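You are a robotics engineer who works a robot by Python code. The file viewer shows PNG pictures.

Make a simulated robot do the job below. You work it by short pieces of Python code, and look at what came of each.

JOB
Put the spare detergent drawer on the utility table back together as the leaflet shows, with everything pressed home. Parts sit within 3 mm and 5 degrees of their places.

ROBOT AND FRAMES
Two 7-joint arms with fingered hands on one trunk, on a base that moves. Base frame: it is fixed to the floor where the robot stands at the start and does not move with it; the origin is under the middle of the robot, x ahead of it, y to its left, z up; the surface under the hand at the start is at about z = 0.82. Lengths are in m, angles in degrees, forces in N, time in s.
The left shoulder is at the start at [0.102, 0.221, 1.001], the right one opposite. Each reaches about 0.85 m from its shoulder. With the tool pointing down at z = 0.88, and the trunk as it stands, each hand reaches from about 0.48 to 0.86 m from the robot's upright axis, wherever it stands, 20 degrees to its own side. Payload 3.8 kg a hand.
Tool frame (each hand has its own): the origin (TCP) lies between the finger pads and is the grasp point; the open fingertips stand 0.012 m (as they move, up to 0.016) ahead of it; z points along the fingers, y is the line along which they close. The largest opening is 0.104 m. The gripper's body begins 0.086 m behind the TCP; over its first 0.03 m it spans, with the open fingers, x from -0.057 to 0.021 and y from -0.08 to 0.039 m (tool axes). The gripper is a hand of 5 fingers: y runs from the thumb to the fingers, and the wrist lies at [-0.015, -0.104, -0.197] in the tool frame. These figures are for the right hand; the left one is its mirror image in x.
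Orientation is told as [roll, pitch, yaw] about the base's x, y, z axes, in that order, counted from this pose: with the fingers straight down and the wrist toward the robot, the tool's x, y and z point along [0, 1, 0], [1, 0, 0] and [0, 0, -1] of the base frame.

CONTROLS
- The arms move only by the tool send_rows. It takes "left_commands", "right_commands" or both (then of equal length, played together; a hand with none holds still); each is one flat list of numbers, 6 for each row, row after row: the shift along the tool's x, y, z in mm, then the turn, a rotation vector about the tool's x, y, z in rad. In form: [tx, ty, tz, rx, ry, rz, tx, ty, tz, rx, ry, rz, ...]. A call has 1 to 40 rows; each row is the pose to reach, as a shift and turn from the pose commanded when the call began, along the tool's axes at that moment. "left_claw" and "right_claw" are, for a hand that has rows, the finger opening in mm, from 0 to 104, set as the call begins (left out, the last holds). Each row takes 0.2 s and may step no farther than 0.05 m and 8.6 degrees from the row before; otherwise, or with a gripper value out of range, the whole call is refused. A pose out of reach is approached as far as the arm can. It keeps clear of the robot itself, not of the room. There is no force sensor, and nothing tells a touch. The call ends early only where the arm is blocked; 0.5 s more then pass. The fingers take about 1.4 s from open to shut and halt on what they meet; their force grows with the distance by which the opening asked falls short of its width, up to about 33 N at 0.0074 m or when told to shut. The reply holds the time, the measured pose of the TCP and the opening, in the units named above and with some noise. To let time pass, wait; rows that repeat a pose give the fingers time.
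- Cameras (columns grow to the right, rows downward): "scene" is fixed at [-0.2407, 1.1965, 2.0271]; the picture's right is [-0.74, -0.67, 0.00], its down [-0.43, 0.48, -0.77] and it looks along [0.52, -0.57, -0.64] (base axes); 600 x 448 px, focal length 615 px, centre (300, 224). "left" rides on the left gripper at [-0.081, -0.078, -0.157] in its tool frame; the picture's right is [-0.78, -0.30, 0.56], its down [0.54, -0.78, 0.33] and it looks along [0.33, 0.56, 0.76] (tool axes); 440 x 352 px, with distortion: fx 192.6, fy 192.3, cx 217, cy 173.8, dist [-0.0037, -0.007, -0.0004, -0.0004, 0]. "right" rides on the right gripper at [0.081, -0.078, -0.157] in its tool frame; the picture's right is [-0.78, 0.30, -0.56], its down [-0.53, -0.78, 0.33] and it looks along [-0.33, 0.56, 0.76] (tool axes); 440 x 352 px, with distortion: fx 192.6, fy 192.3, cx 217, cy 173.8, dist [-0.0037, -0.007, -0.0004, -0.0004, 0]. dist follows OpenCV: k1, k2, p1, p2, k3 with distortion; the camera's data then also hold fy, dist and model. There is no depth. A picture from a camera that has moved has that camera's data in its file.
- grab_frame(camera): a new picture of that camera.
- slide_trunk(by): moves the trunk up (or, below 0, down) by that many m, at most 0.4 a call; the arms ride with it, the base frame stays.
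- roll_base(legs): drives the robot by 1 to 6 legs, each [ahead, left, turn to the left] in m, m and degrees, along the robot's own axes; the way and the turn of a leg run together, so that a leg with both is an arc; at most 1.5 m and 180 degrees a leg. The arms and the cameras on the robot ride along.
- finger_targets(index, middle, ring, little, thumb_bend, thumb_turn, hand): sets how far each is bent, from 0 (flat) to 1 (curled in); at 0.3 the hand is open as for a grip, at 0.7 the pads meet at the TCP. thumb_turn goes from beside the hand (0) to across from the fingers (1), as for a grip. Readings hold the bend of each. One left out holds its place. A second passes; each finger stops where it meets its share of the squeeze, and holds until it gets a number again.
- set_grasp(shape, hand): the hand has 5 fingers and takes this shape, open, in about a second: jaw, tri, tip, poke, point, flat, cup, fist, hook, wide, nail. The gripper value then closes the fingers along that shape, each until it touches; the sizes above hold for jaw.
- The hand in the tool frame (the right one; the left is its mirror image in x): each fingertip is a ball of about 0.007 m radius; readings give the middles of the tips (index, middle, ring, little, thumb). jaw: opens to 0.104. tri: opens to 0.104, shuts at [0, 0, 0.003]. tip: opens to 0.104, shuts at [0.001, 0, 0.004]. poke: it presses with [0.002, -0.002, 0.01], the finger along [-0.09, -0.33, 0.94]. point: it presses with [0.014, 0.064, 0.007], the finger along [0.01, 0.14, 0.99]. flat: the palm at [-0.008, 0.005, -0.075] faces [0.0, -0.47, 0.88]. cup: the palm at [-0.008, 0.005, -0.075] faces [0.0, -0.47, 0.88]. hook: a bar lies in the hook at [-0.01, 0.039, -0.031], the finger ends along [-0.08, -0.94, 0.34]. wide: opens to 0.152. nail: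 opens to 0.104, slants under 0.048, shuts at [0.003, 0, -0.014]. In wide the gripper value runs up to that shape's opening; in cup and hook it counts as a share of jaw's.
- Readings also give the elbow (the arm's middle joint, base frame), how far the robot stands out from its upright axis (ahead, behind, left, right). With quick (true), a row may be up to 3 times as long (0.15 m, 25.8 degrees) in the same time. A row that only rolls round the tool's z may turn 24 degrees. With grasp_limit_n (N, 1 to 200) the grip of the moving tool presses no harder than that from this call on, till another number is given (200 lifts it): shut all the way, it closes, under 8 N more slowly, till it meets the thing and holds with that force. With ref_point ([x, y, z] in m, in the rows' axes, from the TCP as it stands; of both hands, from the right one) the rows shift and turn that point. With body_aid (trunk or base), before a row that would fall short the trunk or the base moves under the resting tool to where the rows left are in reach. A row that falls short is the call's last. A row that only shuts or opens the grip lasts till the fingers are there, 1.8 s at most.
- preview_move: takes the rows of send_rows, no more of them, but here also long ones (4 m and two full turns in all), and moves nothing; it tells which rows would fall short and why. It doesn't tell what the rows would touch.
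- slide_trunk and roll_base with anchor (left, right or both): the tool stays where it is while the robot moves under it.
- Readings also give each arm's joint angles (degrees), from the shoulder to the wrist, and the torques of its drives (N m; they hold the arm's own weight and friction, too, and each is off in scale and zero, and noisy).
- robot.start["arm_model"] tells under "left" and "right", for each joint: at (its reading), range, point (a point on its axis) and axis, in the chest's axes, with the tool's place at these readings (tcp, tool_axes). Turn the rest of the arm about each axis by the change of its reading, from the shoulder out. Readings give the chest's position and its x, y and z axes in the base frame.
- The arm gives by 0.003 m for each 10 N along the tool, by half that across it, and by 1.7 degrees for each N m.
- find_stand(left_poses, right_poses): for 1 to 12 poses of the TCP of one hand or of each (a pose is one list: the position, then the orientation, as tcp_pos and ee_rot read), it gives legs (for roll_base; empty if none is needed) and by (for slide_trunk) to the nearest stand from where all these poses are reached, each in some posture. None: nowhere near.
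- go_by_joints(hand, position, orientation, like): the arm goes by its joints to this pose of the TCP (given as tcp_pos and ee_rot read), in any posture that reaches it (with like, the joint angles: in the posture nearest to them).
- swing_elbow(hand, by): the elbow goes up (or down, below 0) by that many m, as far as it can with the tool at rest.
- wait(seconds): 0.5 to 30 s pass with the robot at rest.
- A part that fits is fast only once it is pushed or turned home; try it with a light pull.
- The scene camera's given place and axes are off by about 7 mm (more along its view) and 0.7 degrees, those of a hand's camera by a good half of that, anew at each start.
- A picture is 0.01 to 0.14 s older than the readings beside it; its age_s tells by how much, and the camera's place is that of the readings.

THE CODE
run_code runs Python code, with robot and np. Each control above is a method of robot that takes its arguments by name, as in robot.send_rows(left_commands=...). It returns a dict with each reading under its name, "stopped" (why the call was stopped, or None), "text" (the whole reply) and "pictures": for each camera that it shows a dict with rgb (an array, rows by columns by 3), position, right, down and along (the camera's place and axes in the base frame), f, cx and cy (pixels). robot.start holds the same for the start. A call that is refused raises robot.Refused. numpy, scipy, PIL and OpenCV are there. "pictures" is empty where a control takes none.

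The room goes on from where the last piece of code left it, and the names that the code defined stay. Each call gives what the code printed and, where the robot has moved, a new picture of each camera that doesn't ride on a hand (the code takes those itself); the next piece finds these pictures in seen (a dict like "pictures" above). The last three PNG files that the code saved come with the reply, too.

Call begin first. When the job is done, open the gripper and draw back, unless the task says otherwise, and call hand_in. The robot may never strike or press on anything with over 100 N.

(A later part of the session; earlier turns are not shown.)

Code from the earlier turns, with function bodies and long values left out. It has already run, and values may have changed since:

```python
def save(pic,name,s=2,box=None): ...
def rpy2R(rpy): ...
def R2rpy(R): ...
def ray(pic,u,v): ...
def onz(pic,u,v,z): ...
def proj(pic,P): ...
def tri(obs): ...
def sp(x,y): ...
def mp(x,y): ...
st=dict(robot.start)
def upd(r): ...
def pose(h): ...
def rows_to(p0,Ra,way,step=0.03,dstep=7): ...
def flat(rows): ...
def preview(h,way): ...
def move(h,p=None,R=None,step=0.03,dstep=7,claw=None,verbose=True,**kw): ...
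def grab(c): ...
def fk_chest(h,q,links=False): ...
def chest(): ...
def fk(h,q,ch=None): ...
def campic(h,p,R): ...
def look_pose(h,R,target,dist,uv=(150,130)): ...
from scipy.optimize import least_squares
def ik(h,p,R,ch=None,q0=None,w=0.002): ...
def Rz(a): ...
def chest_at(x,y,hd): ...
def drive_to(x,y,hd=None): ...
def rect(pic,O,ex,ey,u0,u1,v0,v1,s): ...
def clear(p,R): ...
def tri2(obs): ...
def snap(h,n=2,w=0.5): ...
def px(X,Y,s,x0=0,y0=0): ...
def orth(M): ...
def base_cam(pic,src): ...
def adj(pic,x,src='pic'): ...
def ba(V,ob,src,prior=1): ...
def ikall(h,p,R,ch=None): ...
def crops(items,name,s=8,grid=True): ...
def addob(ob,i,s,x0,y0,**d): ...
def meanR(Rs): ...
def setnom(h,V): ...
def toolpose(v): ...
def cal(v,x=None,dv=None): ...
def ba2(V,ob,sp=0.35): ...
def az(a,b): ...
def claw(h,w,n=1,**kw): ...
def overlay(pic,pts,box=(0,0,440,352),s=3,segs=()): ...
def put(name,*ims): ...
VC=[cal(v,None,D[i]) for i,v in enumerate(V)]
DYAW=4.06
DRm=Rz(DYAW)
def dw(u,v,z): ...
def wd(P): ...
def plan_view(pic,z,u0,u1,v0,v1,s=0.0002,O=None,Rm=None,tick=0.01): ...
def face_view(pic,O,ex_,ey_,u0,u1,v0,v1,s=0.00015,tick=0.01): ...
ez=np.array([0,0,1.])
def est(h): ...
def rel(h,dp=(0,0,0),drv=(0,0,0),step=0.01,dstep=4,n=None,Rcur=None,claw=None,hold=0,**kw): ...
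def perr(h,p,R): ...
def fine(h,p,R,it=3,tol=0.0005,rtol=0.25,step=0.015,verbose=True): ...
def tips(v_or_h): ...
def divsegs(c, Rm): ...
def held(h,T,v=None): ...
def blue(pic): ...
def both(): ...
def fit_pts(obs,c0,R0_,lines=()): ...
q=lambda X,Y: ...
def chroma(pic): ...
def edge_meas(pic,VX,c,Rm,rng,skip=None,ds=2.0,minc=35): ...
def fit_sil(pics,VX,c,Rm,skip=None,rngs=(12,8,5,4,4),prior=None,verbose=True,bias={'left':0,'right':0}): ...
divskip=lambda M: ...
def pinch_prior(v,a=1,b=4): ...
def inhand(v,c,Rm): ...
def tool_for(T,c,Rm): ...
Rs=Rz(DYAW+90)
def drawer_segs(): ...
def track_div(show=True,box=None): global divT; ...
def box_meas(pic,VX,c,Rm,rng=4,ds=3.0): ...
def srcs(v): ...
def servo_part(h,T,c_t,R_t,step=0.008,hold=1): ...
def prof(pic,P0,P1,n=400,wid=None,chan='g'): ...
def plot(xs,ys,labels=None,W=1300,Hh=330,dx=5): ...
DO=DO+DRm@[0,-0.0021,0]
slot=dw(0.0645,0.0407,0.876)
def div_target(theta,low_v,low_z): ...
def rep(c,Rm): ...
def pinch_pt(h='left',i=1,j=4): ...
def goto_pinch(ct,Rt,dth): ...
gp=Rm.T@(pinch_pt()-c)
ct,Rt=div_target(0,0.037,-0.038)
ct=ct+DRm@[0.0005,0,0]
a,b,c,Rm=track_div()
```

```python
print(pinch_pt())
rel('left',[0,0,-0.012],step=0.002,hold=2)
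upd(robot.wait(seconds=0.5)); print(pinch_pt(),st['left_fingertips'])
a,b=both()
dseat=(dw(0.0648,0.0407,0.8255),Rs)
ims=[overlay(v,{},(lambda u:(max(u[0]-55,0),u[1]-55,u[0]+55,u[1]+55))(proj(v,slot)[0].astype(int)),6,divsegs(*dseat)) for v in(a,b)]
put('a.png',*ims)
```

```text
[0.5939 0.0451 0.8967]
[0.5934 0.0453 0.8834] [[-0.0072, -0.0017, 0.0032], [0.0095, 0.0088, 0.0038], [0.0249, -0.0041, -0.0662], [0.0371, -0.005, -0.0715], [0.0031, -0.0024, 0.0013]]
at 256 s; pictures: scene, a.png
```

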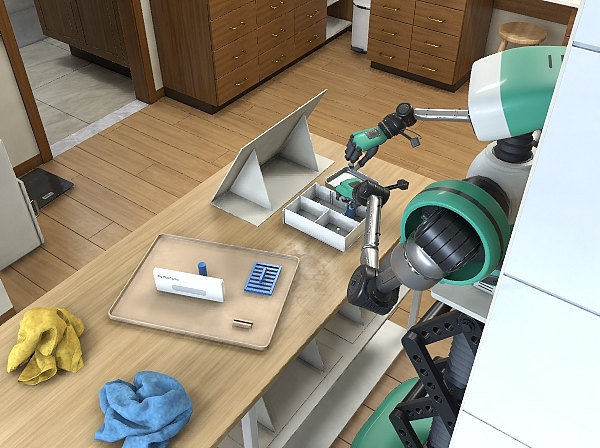

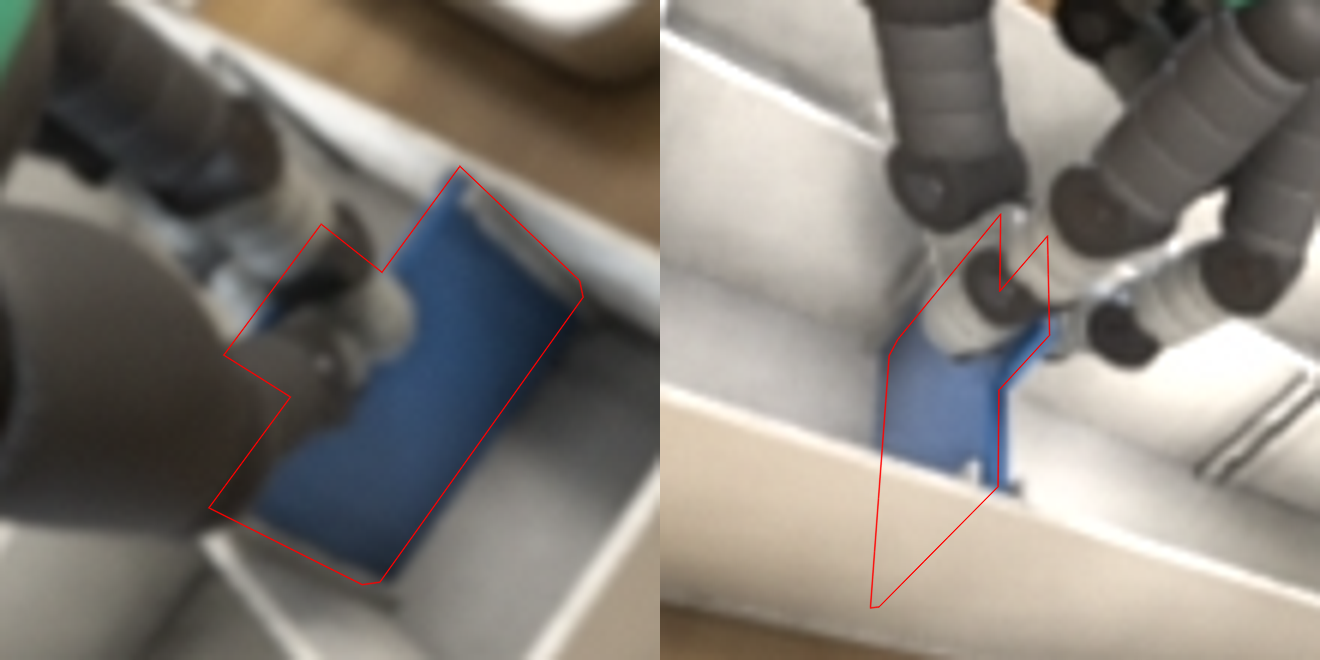

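```python
r=upd(robot.finger_targets(hand='left',middle=0.63,thumb_bend=0.63)); print(st['left_fingertips'],st['left_bend'])
rel('left',[0,0,0.012],step=0.003)
a,b=both(); i1=overlay(b,{},(lambda u:(max(u[0]-55,0),u[1]-55,u[0]+55,u[1]+55))(proj(b,slot)[0].astype(int)),6,divsegs(*dseat))
rel('left',[0,0,0.03],step=0.006)
upd(robot.wait(seconds=0.5));a,b=both()
ims=[overlay(v,{},(lambda u:(max(u[0]-55,0),u[1]-55,u[0]+55,u[1]+55))(proj(v,slot)[0].astype(int)),6,divsegs(*dseat)) for v in(a,b)]
put('a.png',i1);put('b.png',*ims)
```

```text
[[-0.0073, -0.003, 0.0021], [0.0103, 0.0163, 0.0045], [0.0249, -0.0041, -0.0662], [0.0371, -0.005, -0.0715], [0.0038, -0.0157, 0.0023]] [0.72, 0.63, 1.0, 1.0, 0.63, 1.0]
at 260 s; pictures: scene, a.png, b.png
```

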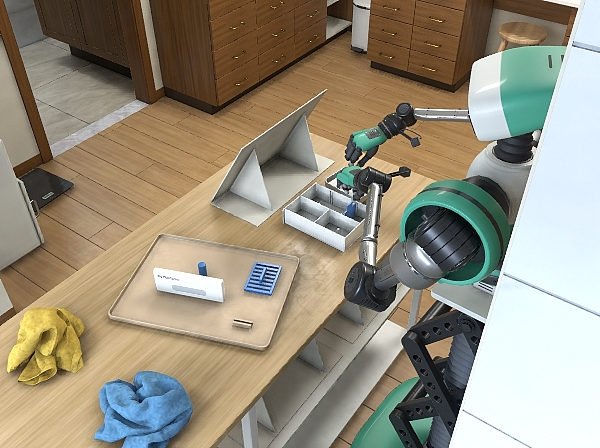

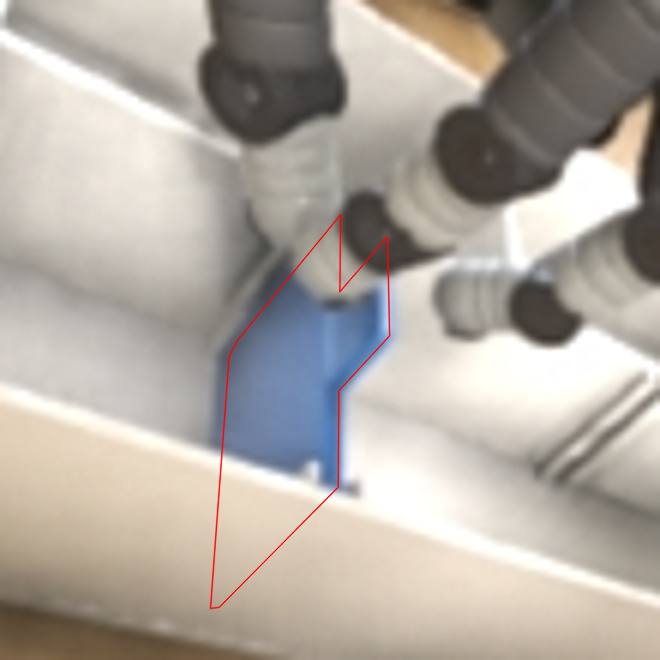

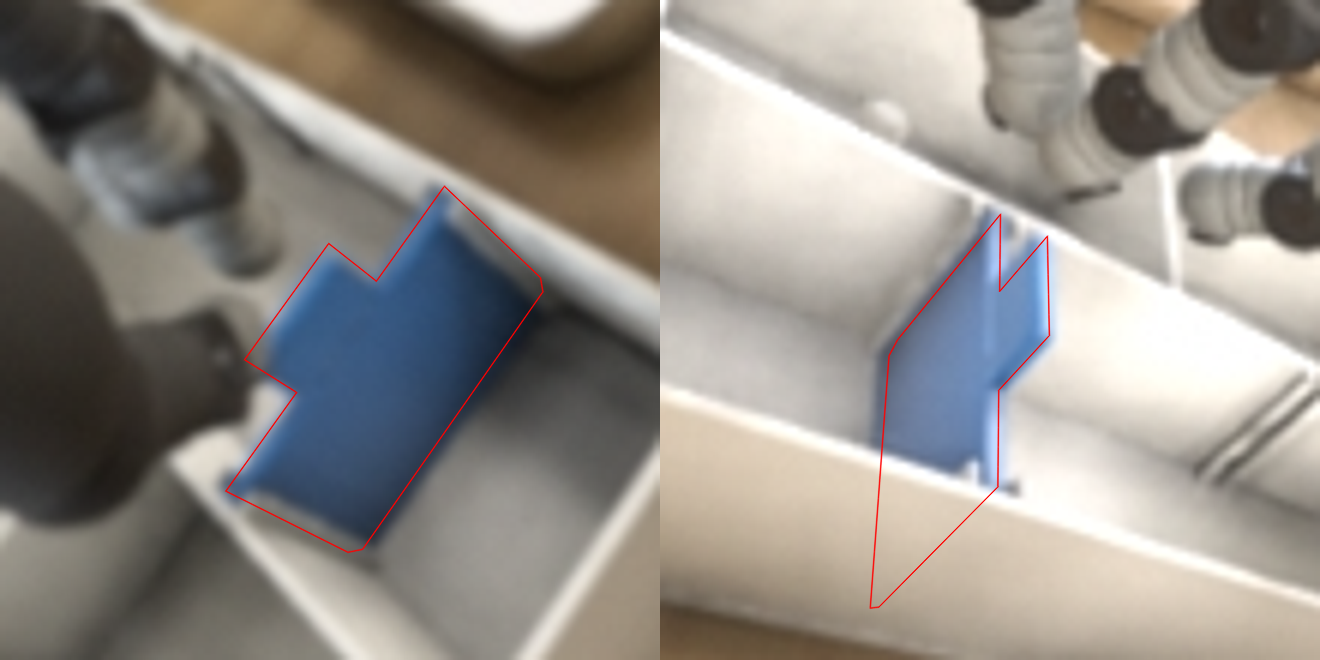

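```python
def jac(h):
    q=np.array(st[h+'_joint angles']);p0,_=fk(h,q);J=[]
    for i in range(7):
        d=q.copy();d[i]+=0.1;J.append((fk(h,d)[0]-p0)/np.radians(0.1))
    return np.array(J)
def force(h,tau0):
    J=jac(h); dt=np.array(st[h+'_joint torques'])-tau0
    return np.linalg.lstsq(J,dt,rcond=None)[0].round(1)
rel('left',[0,0,0.02]); upd(robot.set_grasp(shape='poke',hand='left')); print(st['left_fingertips'],st['left_bend'])
def tip_pose(h,P,R,i=0): return np.array(P)-R@np.array(st[h+'_fingertips'][i])
Rp=rpy2R([0,-17,-10]); top=dw(0.0643,0.0407,0.8925)
move('left',tip_pose('left',top+[0,0,0.03],Rp),Rp,step=0.015)
fine('left',tip_pose('left',top+[0,0,0.012],Rp),Rp,it=2,tol=0.0008)
upd(robot.wait(seconds=0.5));a,b=both()
def pair(a,b,P,segs=(),pts={},r=55,s=6): return [overlay(v,pts,(lambda u:(max(u[0]-r,0),max(u[1]-r,0),u[0]+r,u[1]+r))(proj(v,P)[0].astype(int)),s,segs) for v in(a,b)]
put('a.png',*pair(a,b,top,(),dict(tips('left'),top=top)))
```

```text
[[-0.0034, -0.0058, 0.0014], [0.0096, -0.0041, -0.0449], [0.0249, -0.0065, -0.0488], [0.0382, -0.0097, -0.0553], [-0.016, 0.0037, -0.0358]] [0.72, 0.92, 0.91, 0.92, 1.0, 0.86]
left at [0.6012 0.0452 0.9265] [ -0.2 -17.3 -10.1] err mm [1.8447 0.2881 0.9654] deg 0.39 open 0.0
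left fine: target [0.5934 0.0461 0.9072] left mm [-0.0775 -0.7285  0.2181] deg [-0.1466 -0.087   0.0106] open 0.0
at 265 s; pictures: scene, a.png
```

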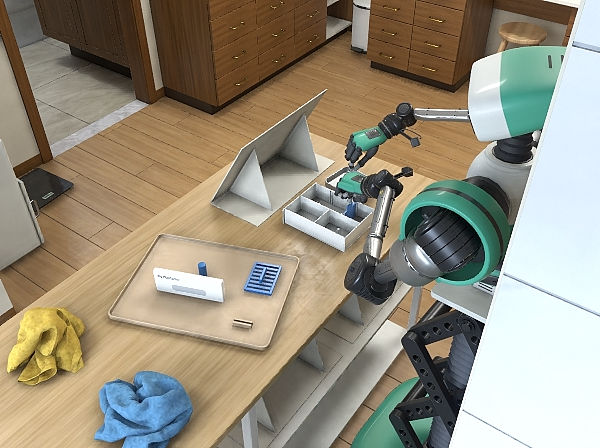

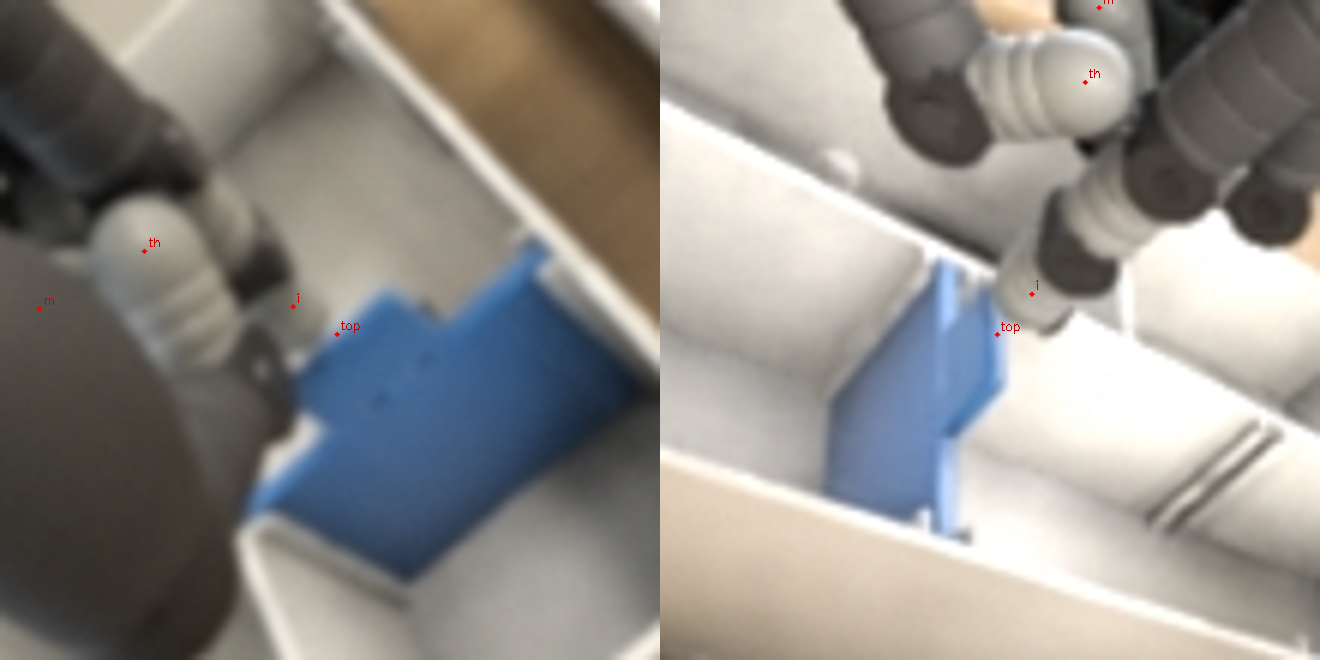

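```python
b0=b
rel('left',[0,0,-0.002],n=2,hold=1); tau0=np.array(st['left_joint torques'])
for k in range(5):
    rel('left',[0,0,-0.002],n=2,hold=1)
    F=force('left',tau0); print(k,tips('left')['i'],st['left_fingertips'][0],F)
    if abs(F[2])>15: break
a,b=both(); put('a.png',*pair(b0,b,top,(),dict(top=top)))
```

```text
0 [0.5939 0.0432 0.8997] [-0.0035, 0.0001, 0.0029] [-0.1  0.3  0.5]
1 [0.5929 0.0433 0.8988] [-0.0035, 0.0001, 0.0029] [-2.3  2.1  0.3]
2 [0.5947 0.0431 0.8985] [-0.0021, 0.0014, 0.0032] [-1.5  1.2 -1.7]
3 [0.5942 0.0437 0.8966] [-0.0019, 0.0001, 0.0029] [-0.5  0.2 -4.5]
4 [0.5939 0.0444 0.8966] [-0.0017, 0.0005, 0.0032] [ 0.1  0.3 -7.7]
at 271 s; pictures: scene, a.png
```

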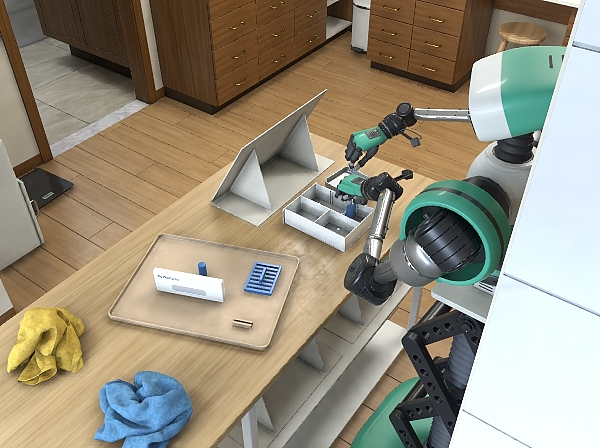

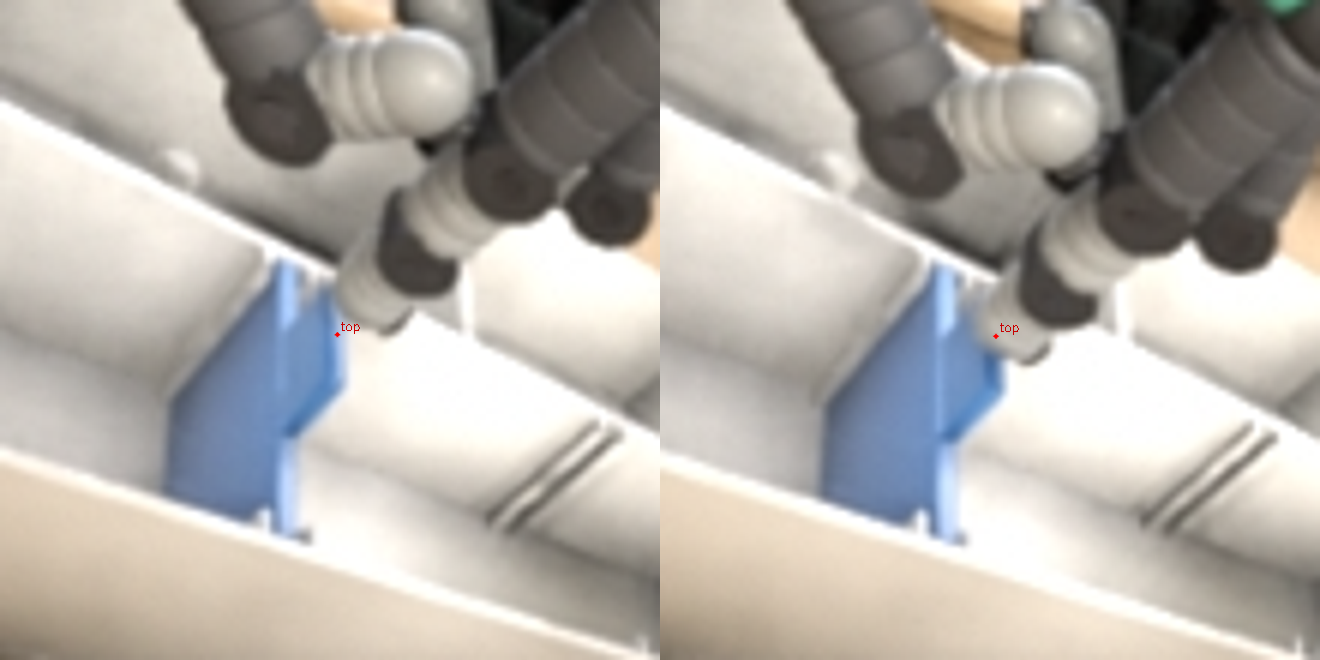

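```python
for k in range(5):
    rel('left',[0,0,-0.0015],n=2,hold=1)
    F=force('left',tau0); print(k,tips('left')['i'],st['left_fingertips'][0],F)
    if abs(F[2])>16: break
a,b1=both()
rel('left',[0,0,0.015],step=0.005); rel('left',[0,0,0.04]); upd(robot.wait(seconds=0.5))
a,b=both(); put('a.png',*pair(b1,b,top,(),dict(top=top)))
put('b.png',face_view(a,dw(0.063,0.0407,0.82),DRm[:,1],ez,-0.05,0.05,-0.005,0.085),face_view(b,dw(0.063,0.0407,0.82),DRm[:,1],ez,-0.05,0.05,-0.005,0.085))
```

```text
0 [0.5934 0.0438 0.8968] [-0.002, -0.0003, 0.0025] [-1.2  0.3 -9. ]
1 [0.5935 0.0441 0.8962] [-0.002, -0.0003, 0.0025] [ -1.5   0.7 -10. ]
2 [0.5939 0.0441 0.896 ] [-0.002, -0.0003, 0.0025] [  1.3  -1.4 -13.2]
3 [0.5928 0.0435 0.8952] [-0.0027, -0.0021, 0.0026] [ -2.4  -0.3 -14.1]
4 [0.5912 0.0428 0.896 ] [-0.0042, -0.0035, 0.0007] [ -1.7  -2.9 -17.4]
at 279 s; pictures: scene, a.png, b.png
```

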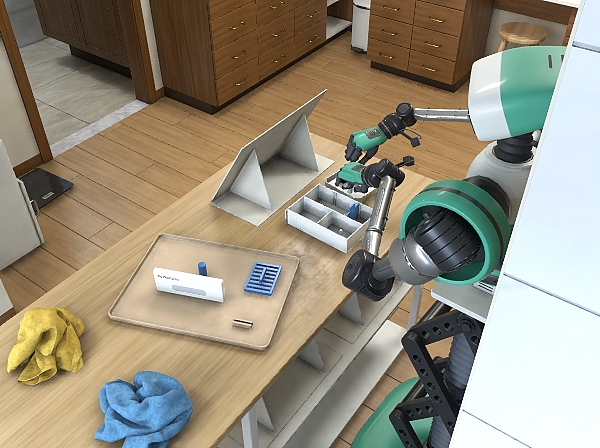

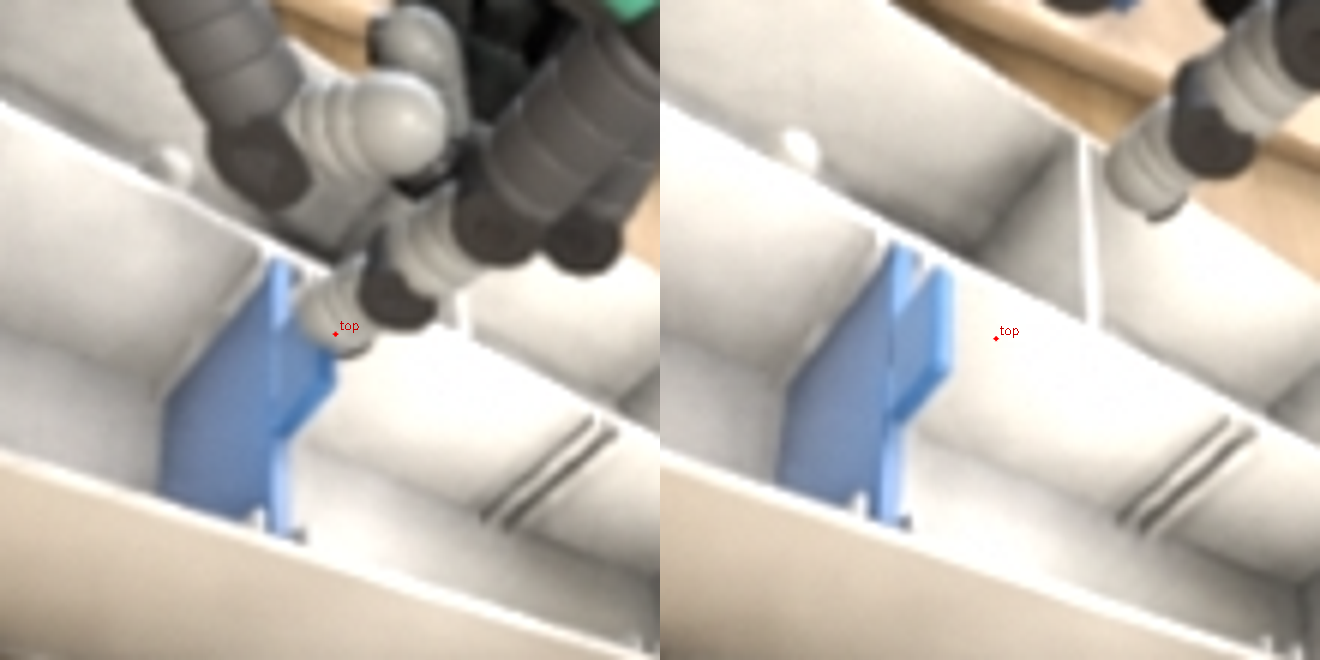

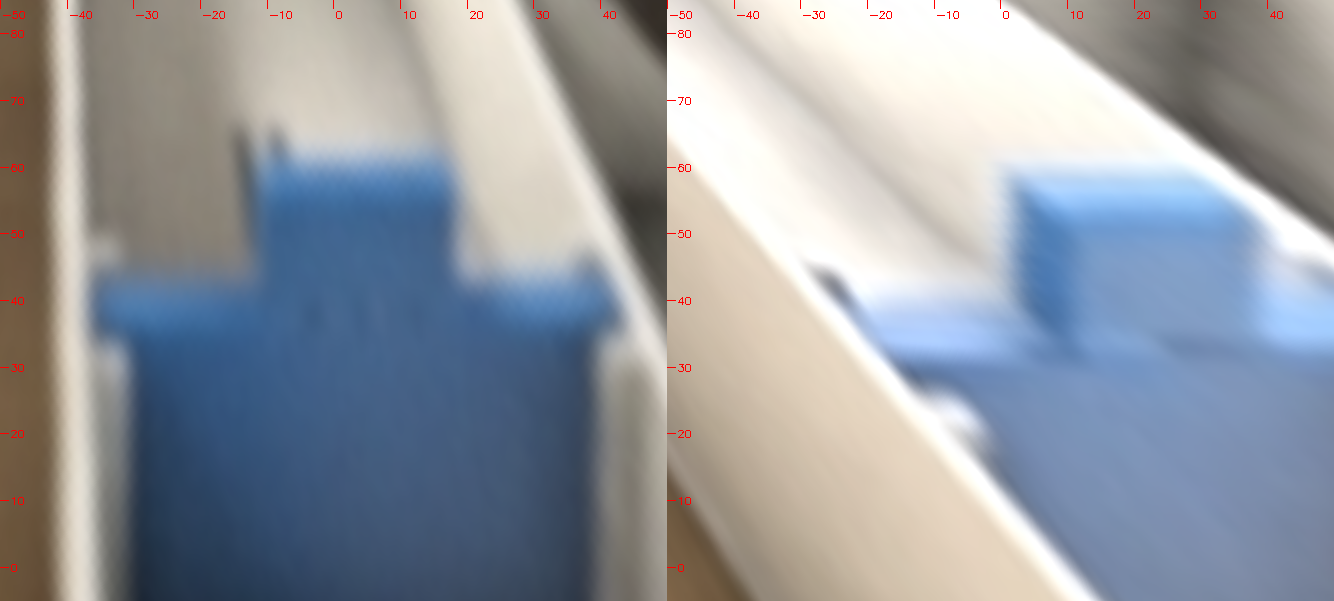

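```python
def cylV(r,h,n=16): return np.array([(r*np.cos(t),r*np.sin(t),z) for t in np.arange(n)*2*np.pi/n for z in(0,h)])
def cylsegs(c,Rm,r,h,n=20):
    S=[]
    for z in(0,h):
        P=[c+Rm@[r*np.cos(t),r*np.sin(t),z] for t in np.arange(n+1)*2*np.pi/n]; S+=list(zip(P[:-1],P[1:]))
    return S
cc=np.array([0.7492,0.4869,0.8255])
put('a.png',*[overlay(VC[i],{},(lambda u:(u[0]-22,u[1]-22,u[0]+22,u[1]+22))(proj(VC[i],cc+[0,0,.02])[0].astype(int)),8,cylsegs(cc,np.eye(3),0.0095,0.0386)) for i in(4,5,6,7)])
put('b.png',face_view(VC[7],np.r_[cc[:2],0.82],Rz(-38)[:,0],ez,-0.03,0.03,-0.01,0.06,0.0001))
u,w=proj(a,dw(0.1,0.08,0.87))[0].astype(int)
put('c.png',overlay(b,{},(0,0,260,230),5))
```

```text
at 279 s; pictures: a.png, b.png, c.png
```

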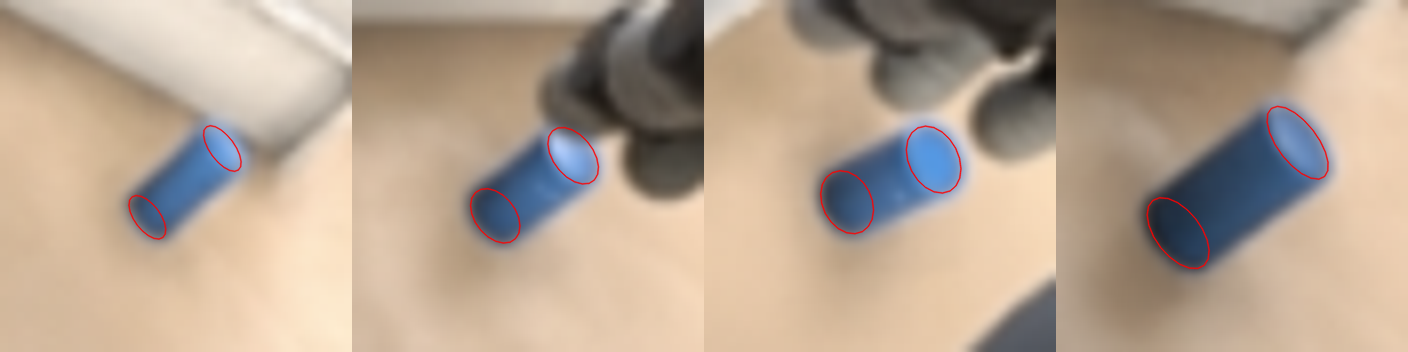

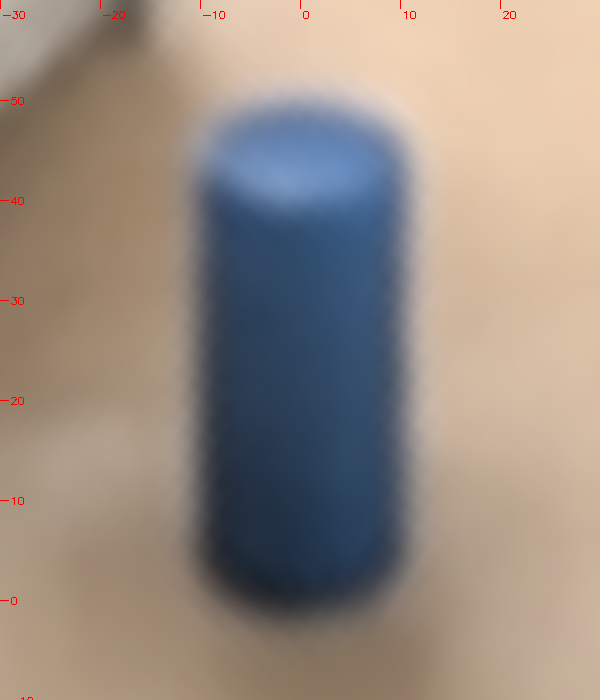

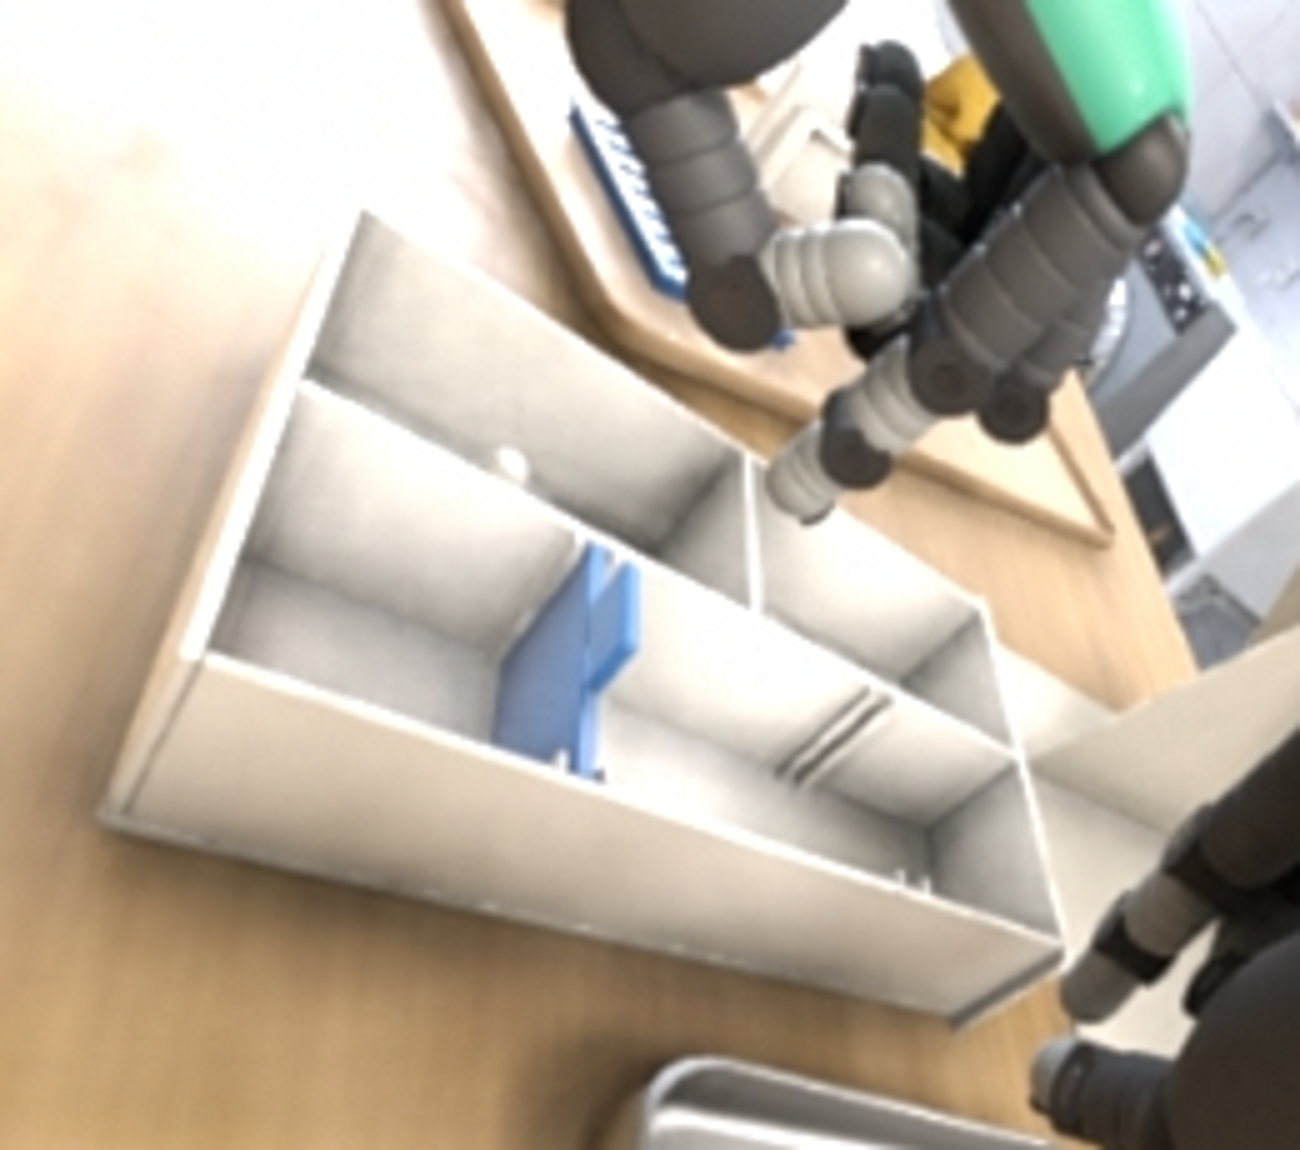

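```python
move('left',[0.59,0.2,0.98],rpy2R([0,10,0]))
upd(robot.set_grasp(shape='tri',hand='left')); claw('left',40)
A1=cal(snap('left',3)); B1=cal(snap('right',3,0))
put('a.png',overlay(A1,{},(190,60,440,310),5)); put('b.png',overlay(B1,{},(0,0,260,230),5))
Rc_=rpy2R([0,0,-20]); pc=np.array([0.7492,0.4869,0.858])
print(preview('left',[(pc+[0,0,0.1],Rc_),(pc,Rc_)])); print(ik('left',pc,Rc_))
```

```text
left at [0.5903 0.2007 0.9811] [ 0.  10.3  0.1] err mm [0.3 0.7 1.1] deg 0.32 open 0.0
every row is in reach
left fingertips at the last pose, as now bent (base frame): [[0.772, 0.469, 0.854], [0.778, 0.486, 0.854], [0.751, 0.513, 0.913], [0.754, 0.523, 0.919], [0.723, 0.496, 0.855]]
(array([ 53.,  22., -33.,  37.,  57., -48., -30.]), 0.0, 35.0)
at 284 s; pictures: scene, a.png, b.png
```

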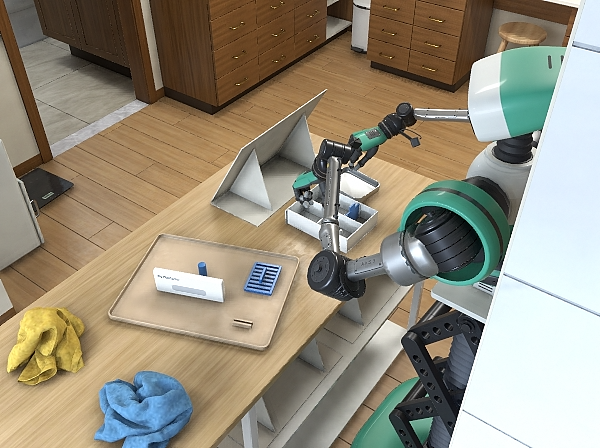

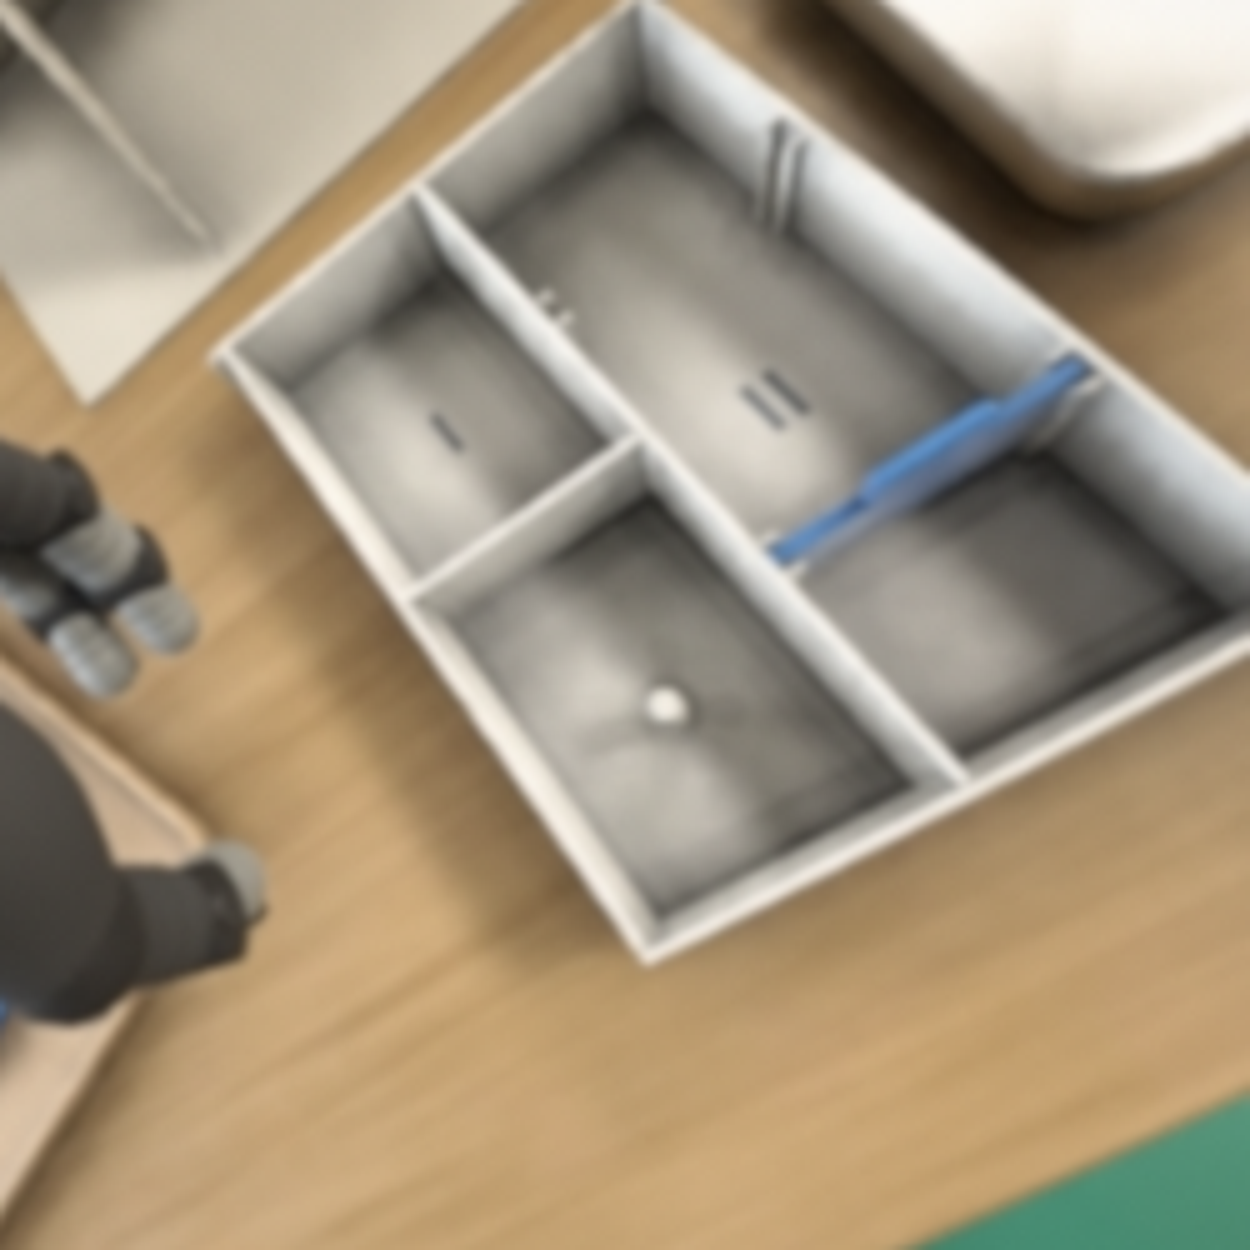

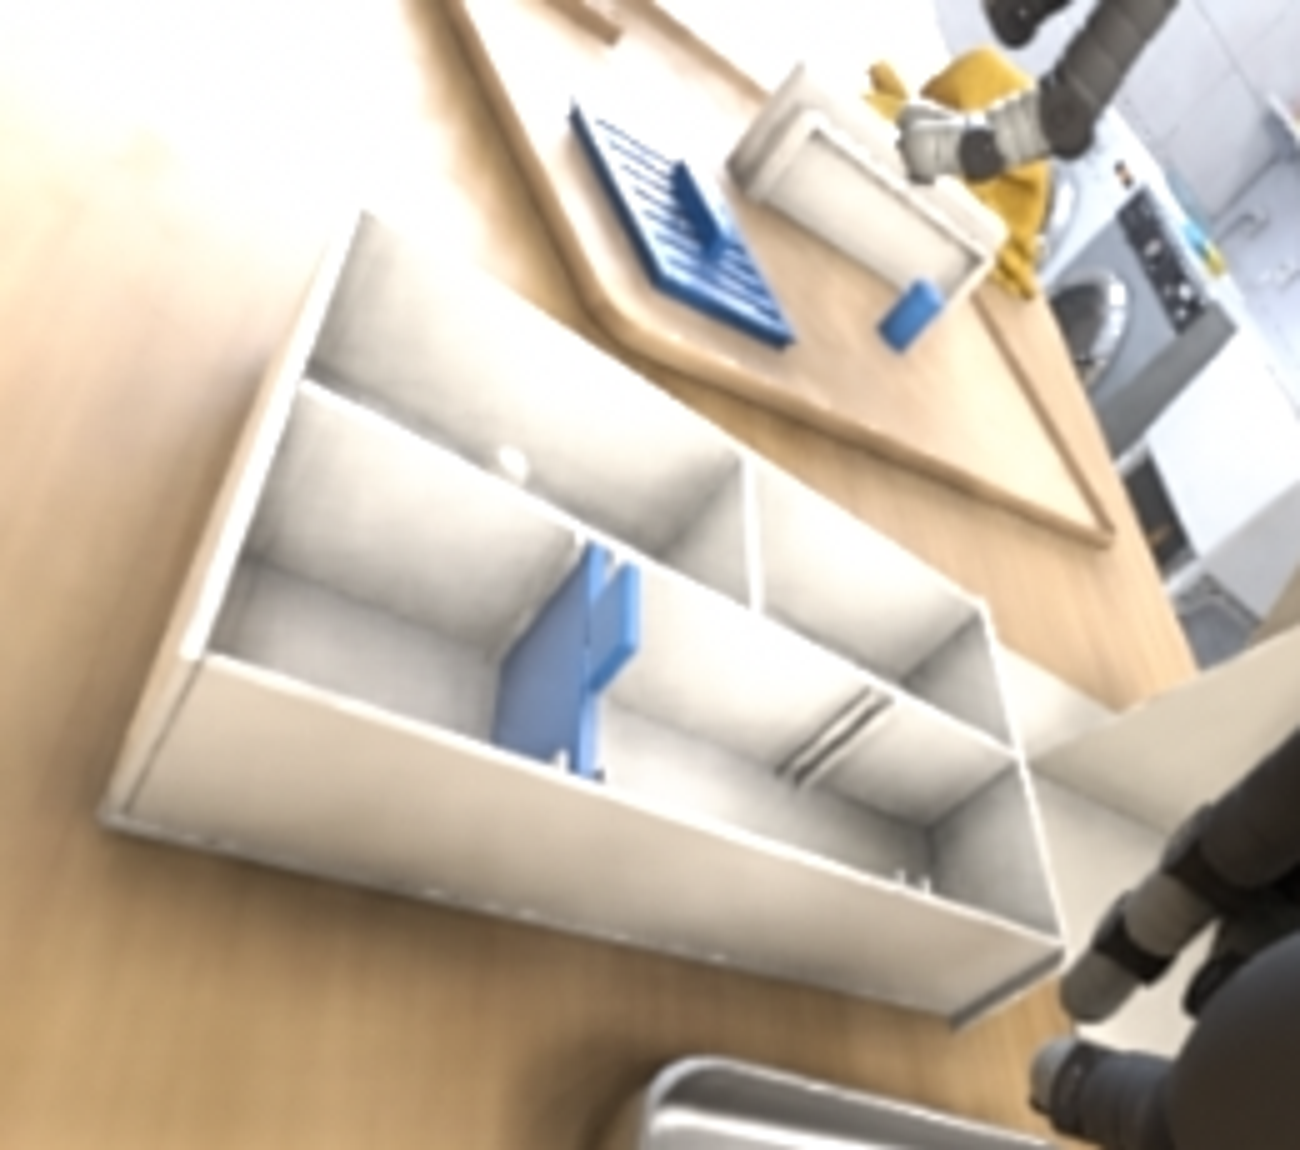

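```python
DM=dict(RL=(0,.16,.875),RR=(0,0,.875),post=(.0495,.1191,.8554),mc=(.1095,.080,.875),mr=(.0018,.080,.875),cl=(.1095,.158,.875),mf=(.2175,.080,.875),I=(.1638,.1187,.8262),II=(.1093,.0404,.8258))
def fit_drawer(obs):
    global DO,DRm,DYAW
    def f(z):
        return np.concatenate([proj(pic,np.r_[z[:2],0]+Rz(z[2])@np.array(DM[k]))[0]-uv for pic,k,uv in obs])
    s=least_squares(f,[DO[0],DO[1],DYAW],x_scale=[.001,.001,.5]); print('drawer',s.x,'res',s.fun.round(1))
    DO=np.r_[s.x[:2],0];DYAW=s.x[2];DRm=Rz(DYAW)
def picks(pic,s,x0,y0,**d): return [(pic,k,np.array(px(*v,s,x0,y0))) for k,v in d.items()]
fit_drawer(picks(A1,5,190,60,mf=(421,186),I=(447,432),II=(775,399),mc=(641,430),cl=(408,601),post=(665,706),mr=(967,782),RL=(648,966))+picks(B1,5,0,0,post=(512,461),mr=(298,384),mc=(757,615),cl=(748,455),mf=(1019,757),RR=(178,655)))
print('post',dw(*DM['post']),tri([(A1,*px(665,706,5,190,60)),(B1,*px(512,461,5,0,0))]))
move('left',pc+[0,0,0.11],Rc_)
move('left',pc+[0,0,0.045],Rc_,step=0.015)
A2=cal(snap('left',3)); cc=np.array([0.7492,0.4869,0.8245])
put('a.png',overlay(A2,tips('left'),(130,130,300,300),6,cylsegs(cc,np.eye(3),0.01,0.04)))
```

```text
drawer [ 0.5209 -0.0033  3.4752] res [-0.8 -0.3  0.2  0.1  0.1 -0.1  0.9  0.1 -0.9 -0.2  0.3 -0.2  0.7  0.5 -0.2 -0.7  0.2 -0.1 -0.5 -1.1  0.2  0.9 -0.3 -0.4  0.1 -0.1  0.7 -0.3]
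post [0.5631 0.1186 0.8554] (array([0.5631, 0.119 , 0.8548]), [0.0001, 0.0001])
left at [0.7489 0.4862 0.9691] [ -0.2  -0.1 -20.1] err mm [-0.3 -0.7  1.1] deg 0.25 open 0.0403
left at [0.7499 0.4872 0.9021] [  0.2  -0.2 -20.1] err mm [ 0.7  0.3 -0.9] deg 0.3 open 0.0403
at 289 s; pictures: scene, a.png
```

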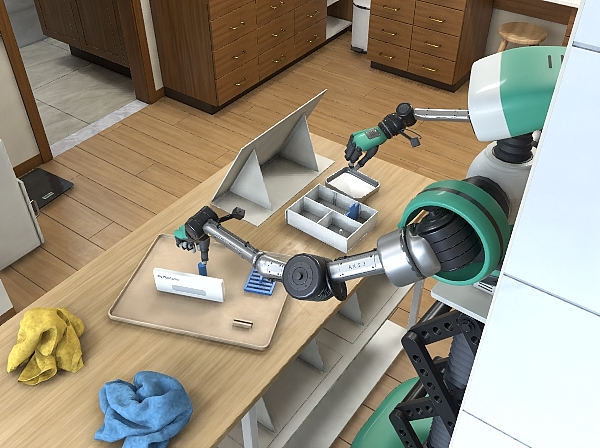

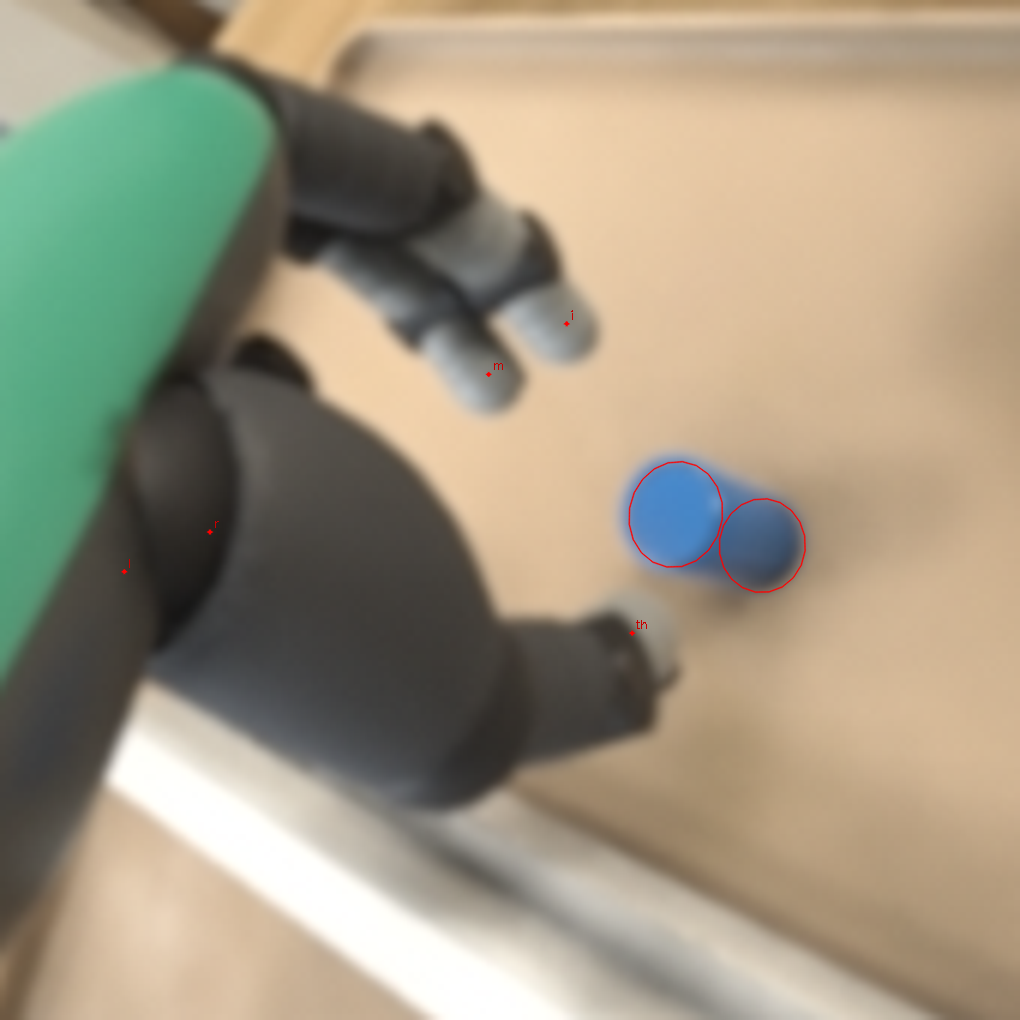

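```python
CAPV=cylV(0.0102,0.04,24)
def upright(w=0.01): return lambda c,R: np.array([R[0,2]/w,R[1,2]/w])
cc2,Rcap=fit_sil([A2,VC[6],VC[7]],cylV(0.0102,0.04,12),cc,np.eye(3),rngs=(4,4),prior=upright(0.002))
pc=np.r_[cc2[:2],0.858]-Rc_[:,1]*0.0012
claw('left',34)
fine('left',pc+[0,0,0.02],Rc_,it=1)
fine('left',pc,Rc_,it=2,tol=0.001,step=0.006)
upd(robot.wait(seconds=0.5));a,b=both()
put('a.png',overlay(a,tips('left'),(150,150,280,280),5,cylsegs(cc2,np.eye(3),0.01,0.04)),overlay(b,{},(140,0,230,90),7))
```

```text
fit [0.7497 0.4869 0.8257] [-0.  -0.  -6.7] n [34, 12, 20] med 0.13 inl 1.0
left fine: target [0.7486 0.4873 0.878 ] left mm [-0.4636  0.9728  0.1417] deg [-0.1085  0.2264 -0.0015] open 0.0323
left fine: target [0.7486 0.4873 0.858 ] left mm [-0.6932 -0.8844 -0.1555] deg [-0.5194 -0.1575  0.0896] open 0.0323
at 293 s; pictures: scene, a.png
```

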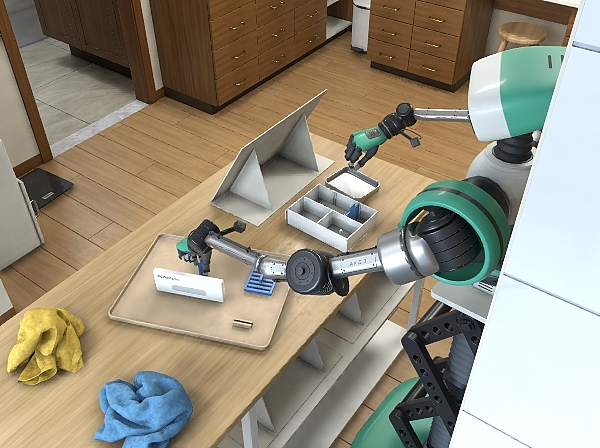

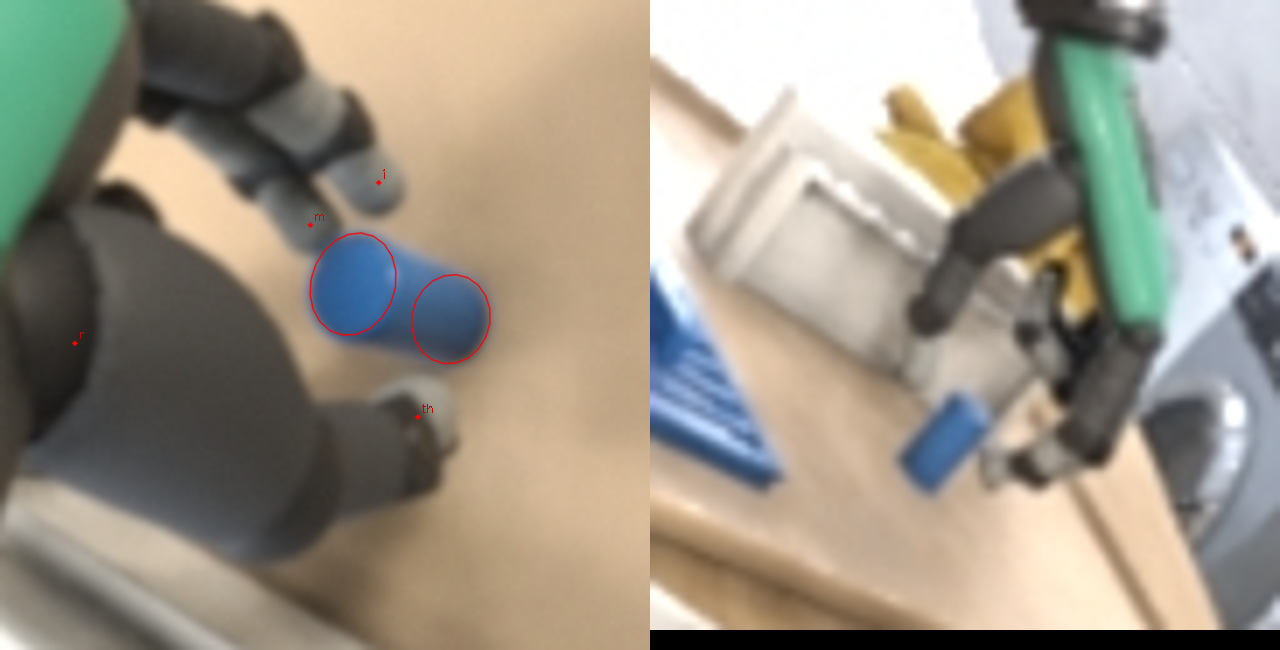

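```python
claw('left',24,grasp_limit_n=7)
claw('left',14,grasp_limit_n=7); upd(robot.wait(seconds=1.0))
print(st['left_opening'],st['left_fingertips'],st['left_bend'])
a,b=both(); i1=overlay(a,tips('left'),(170,160,280,270),5,cylsegs(cc2,np.eye(3),0.01,0.04))
capT=inhand(a,cc2,np.eye(3))
rel('left',[0,0,0.006],step=0.003); upd(robot.wait(seconds=1.0))
print(st['left_opening'],st['left_fingertips'],st['left_bend'])
a,b=both(); i2=overlay(a,tips('left'),(170,160,280,270),5,cylsegs(*held('left',capT,a),0.01,0.04))
put('a.png',i1,i2)
```

```text
0.0167 [[-0.0083, 0.0134, 0.0033], [0.0101, 0.0144, 0.0033], [0.0249, -0.005, -0.0649], [0.0372, -0.0066, -0.0704], [-0.0002, -0.016, 0.0032]] [0.64, 0.64, 1.0, 1.0, 0.63, 1.0]
0.0167 [[-0.0083, 0.0134, 0.0033], [0.0101, 0.0144, 0.0033], [0.0251, -0.0043, -0.066], [0.0375, -0.0058, -0.0704], [-0.0002, -0.016, 0.0032]] [0.64, 0.64, 1.0, 1.0, 0.63, 1.0]
at 298 s; pictures: scene, a.png
```

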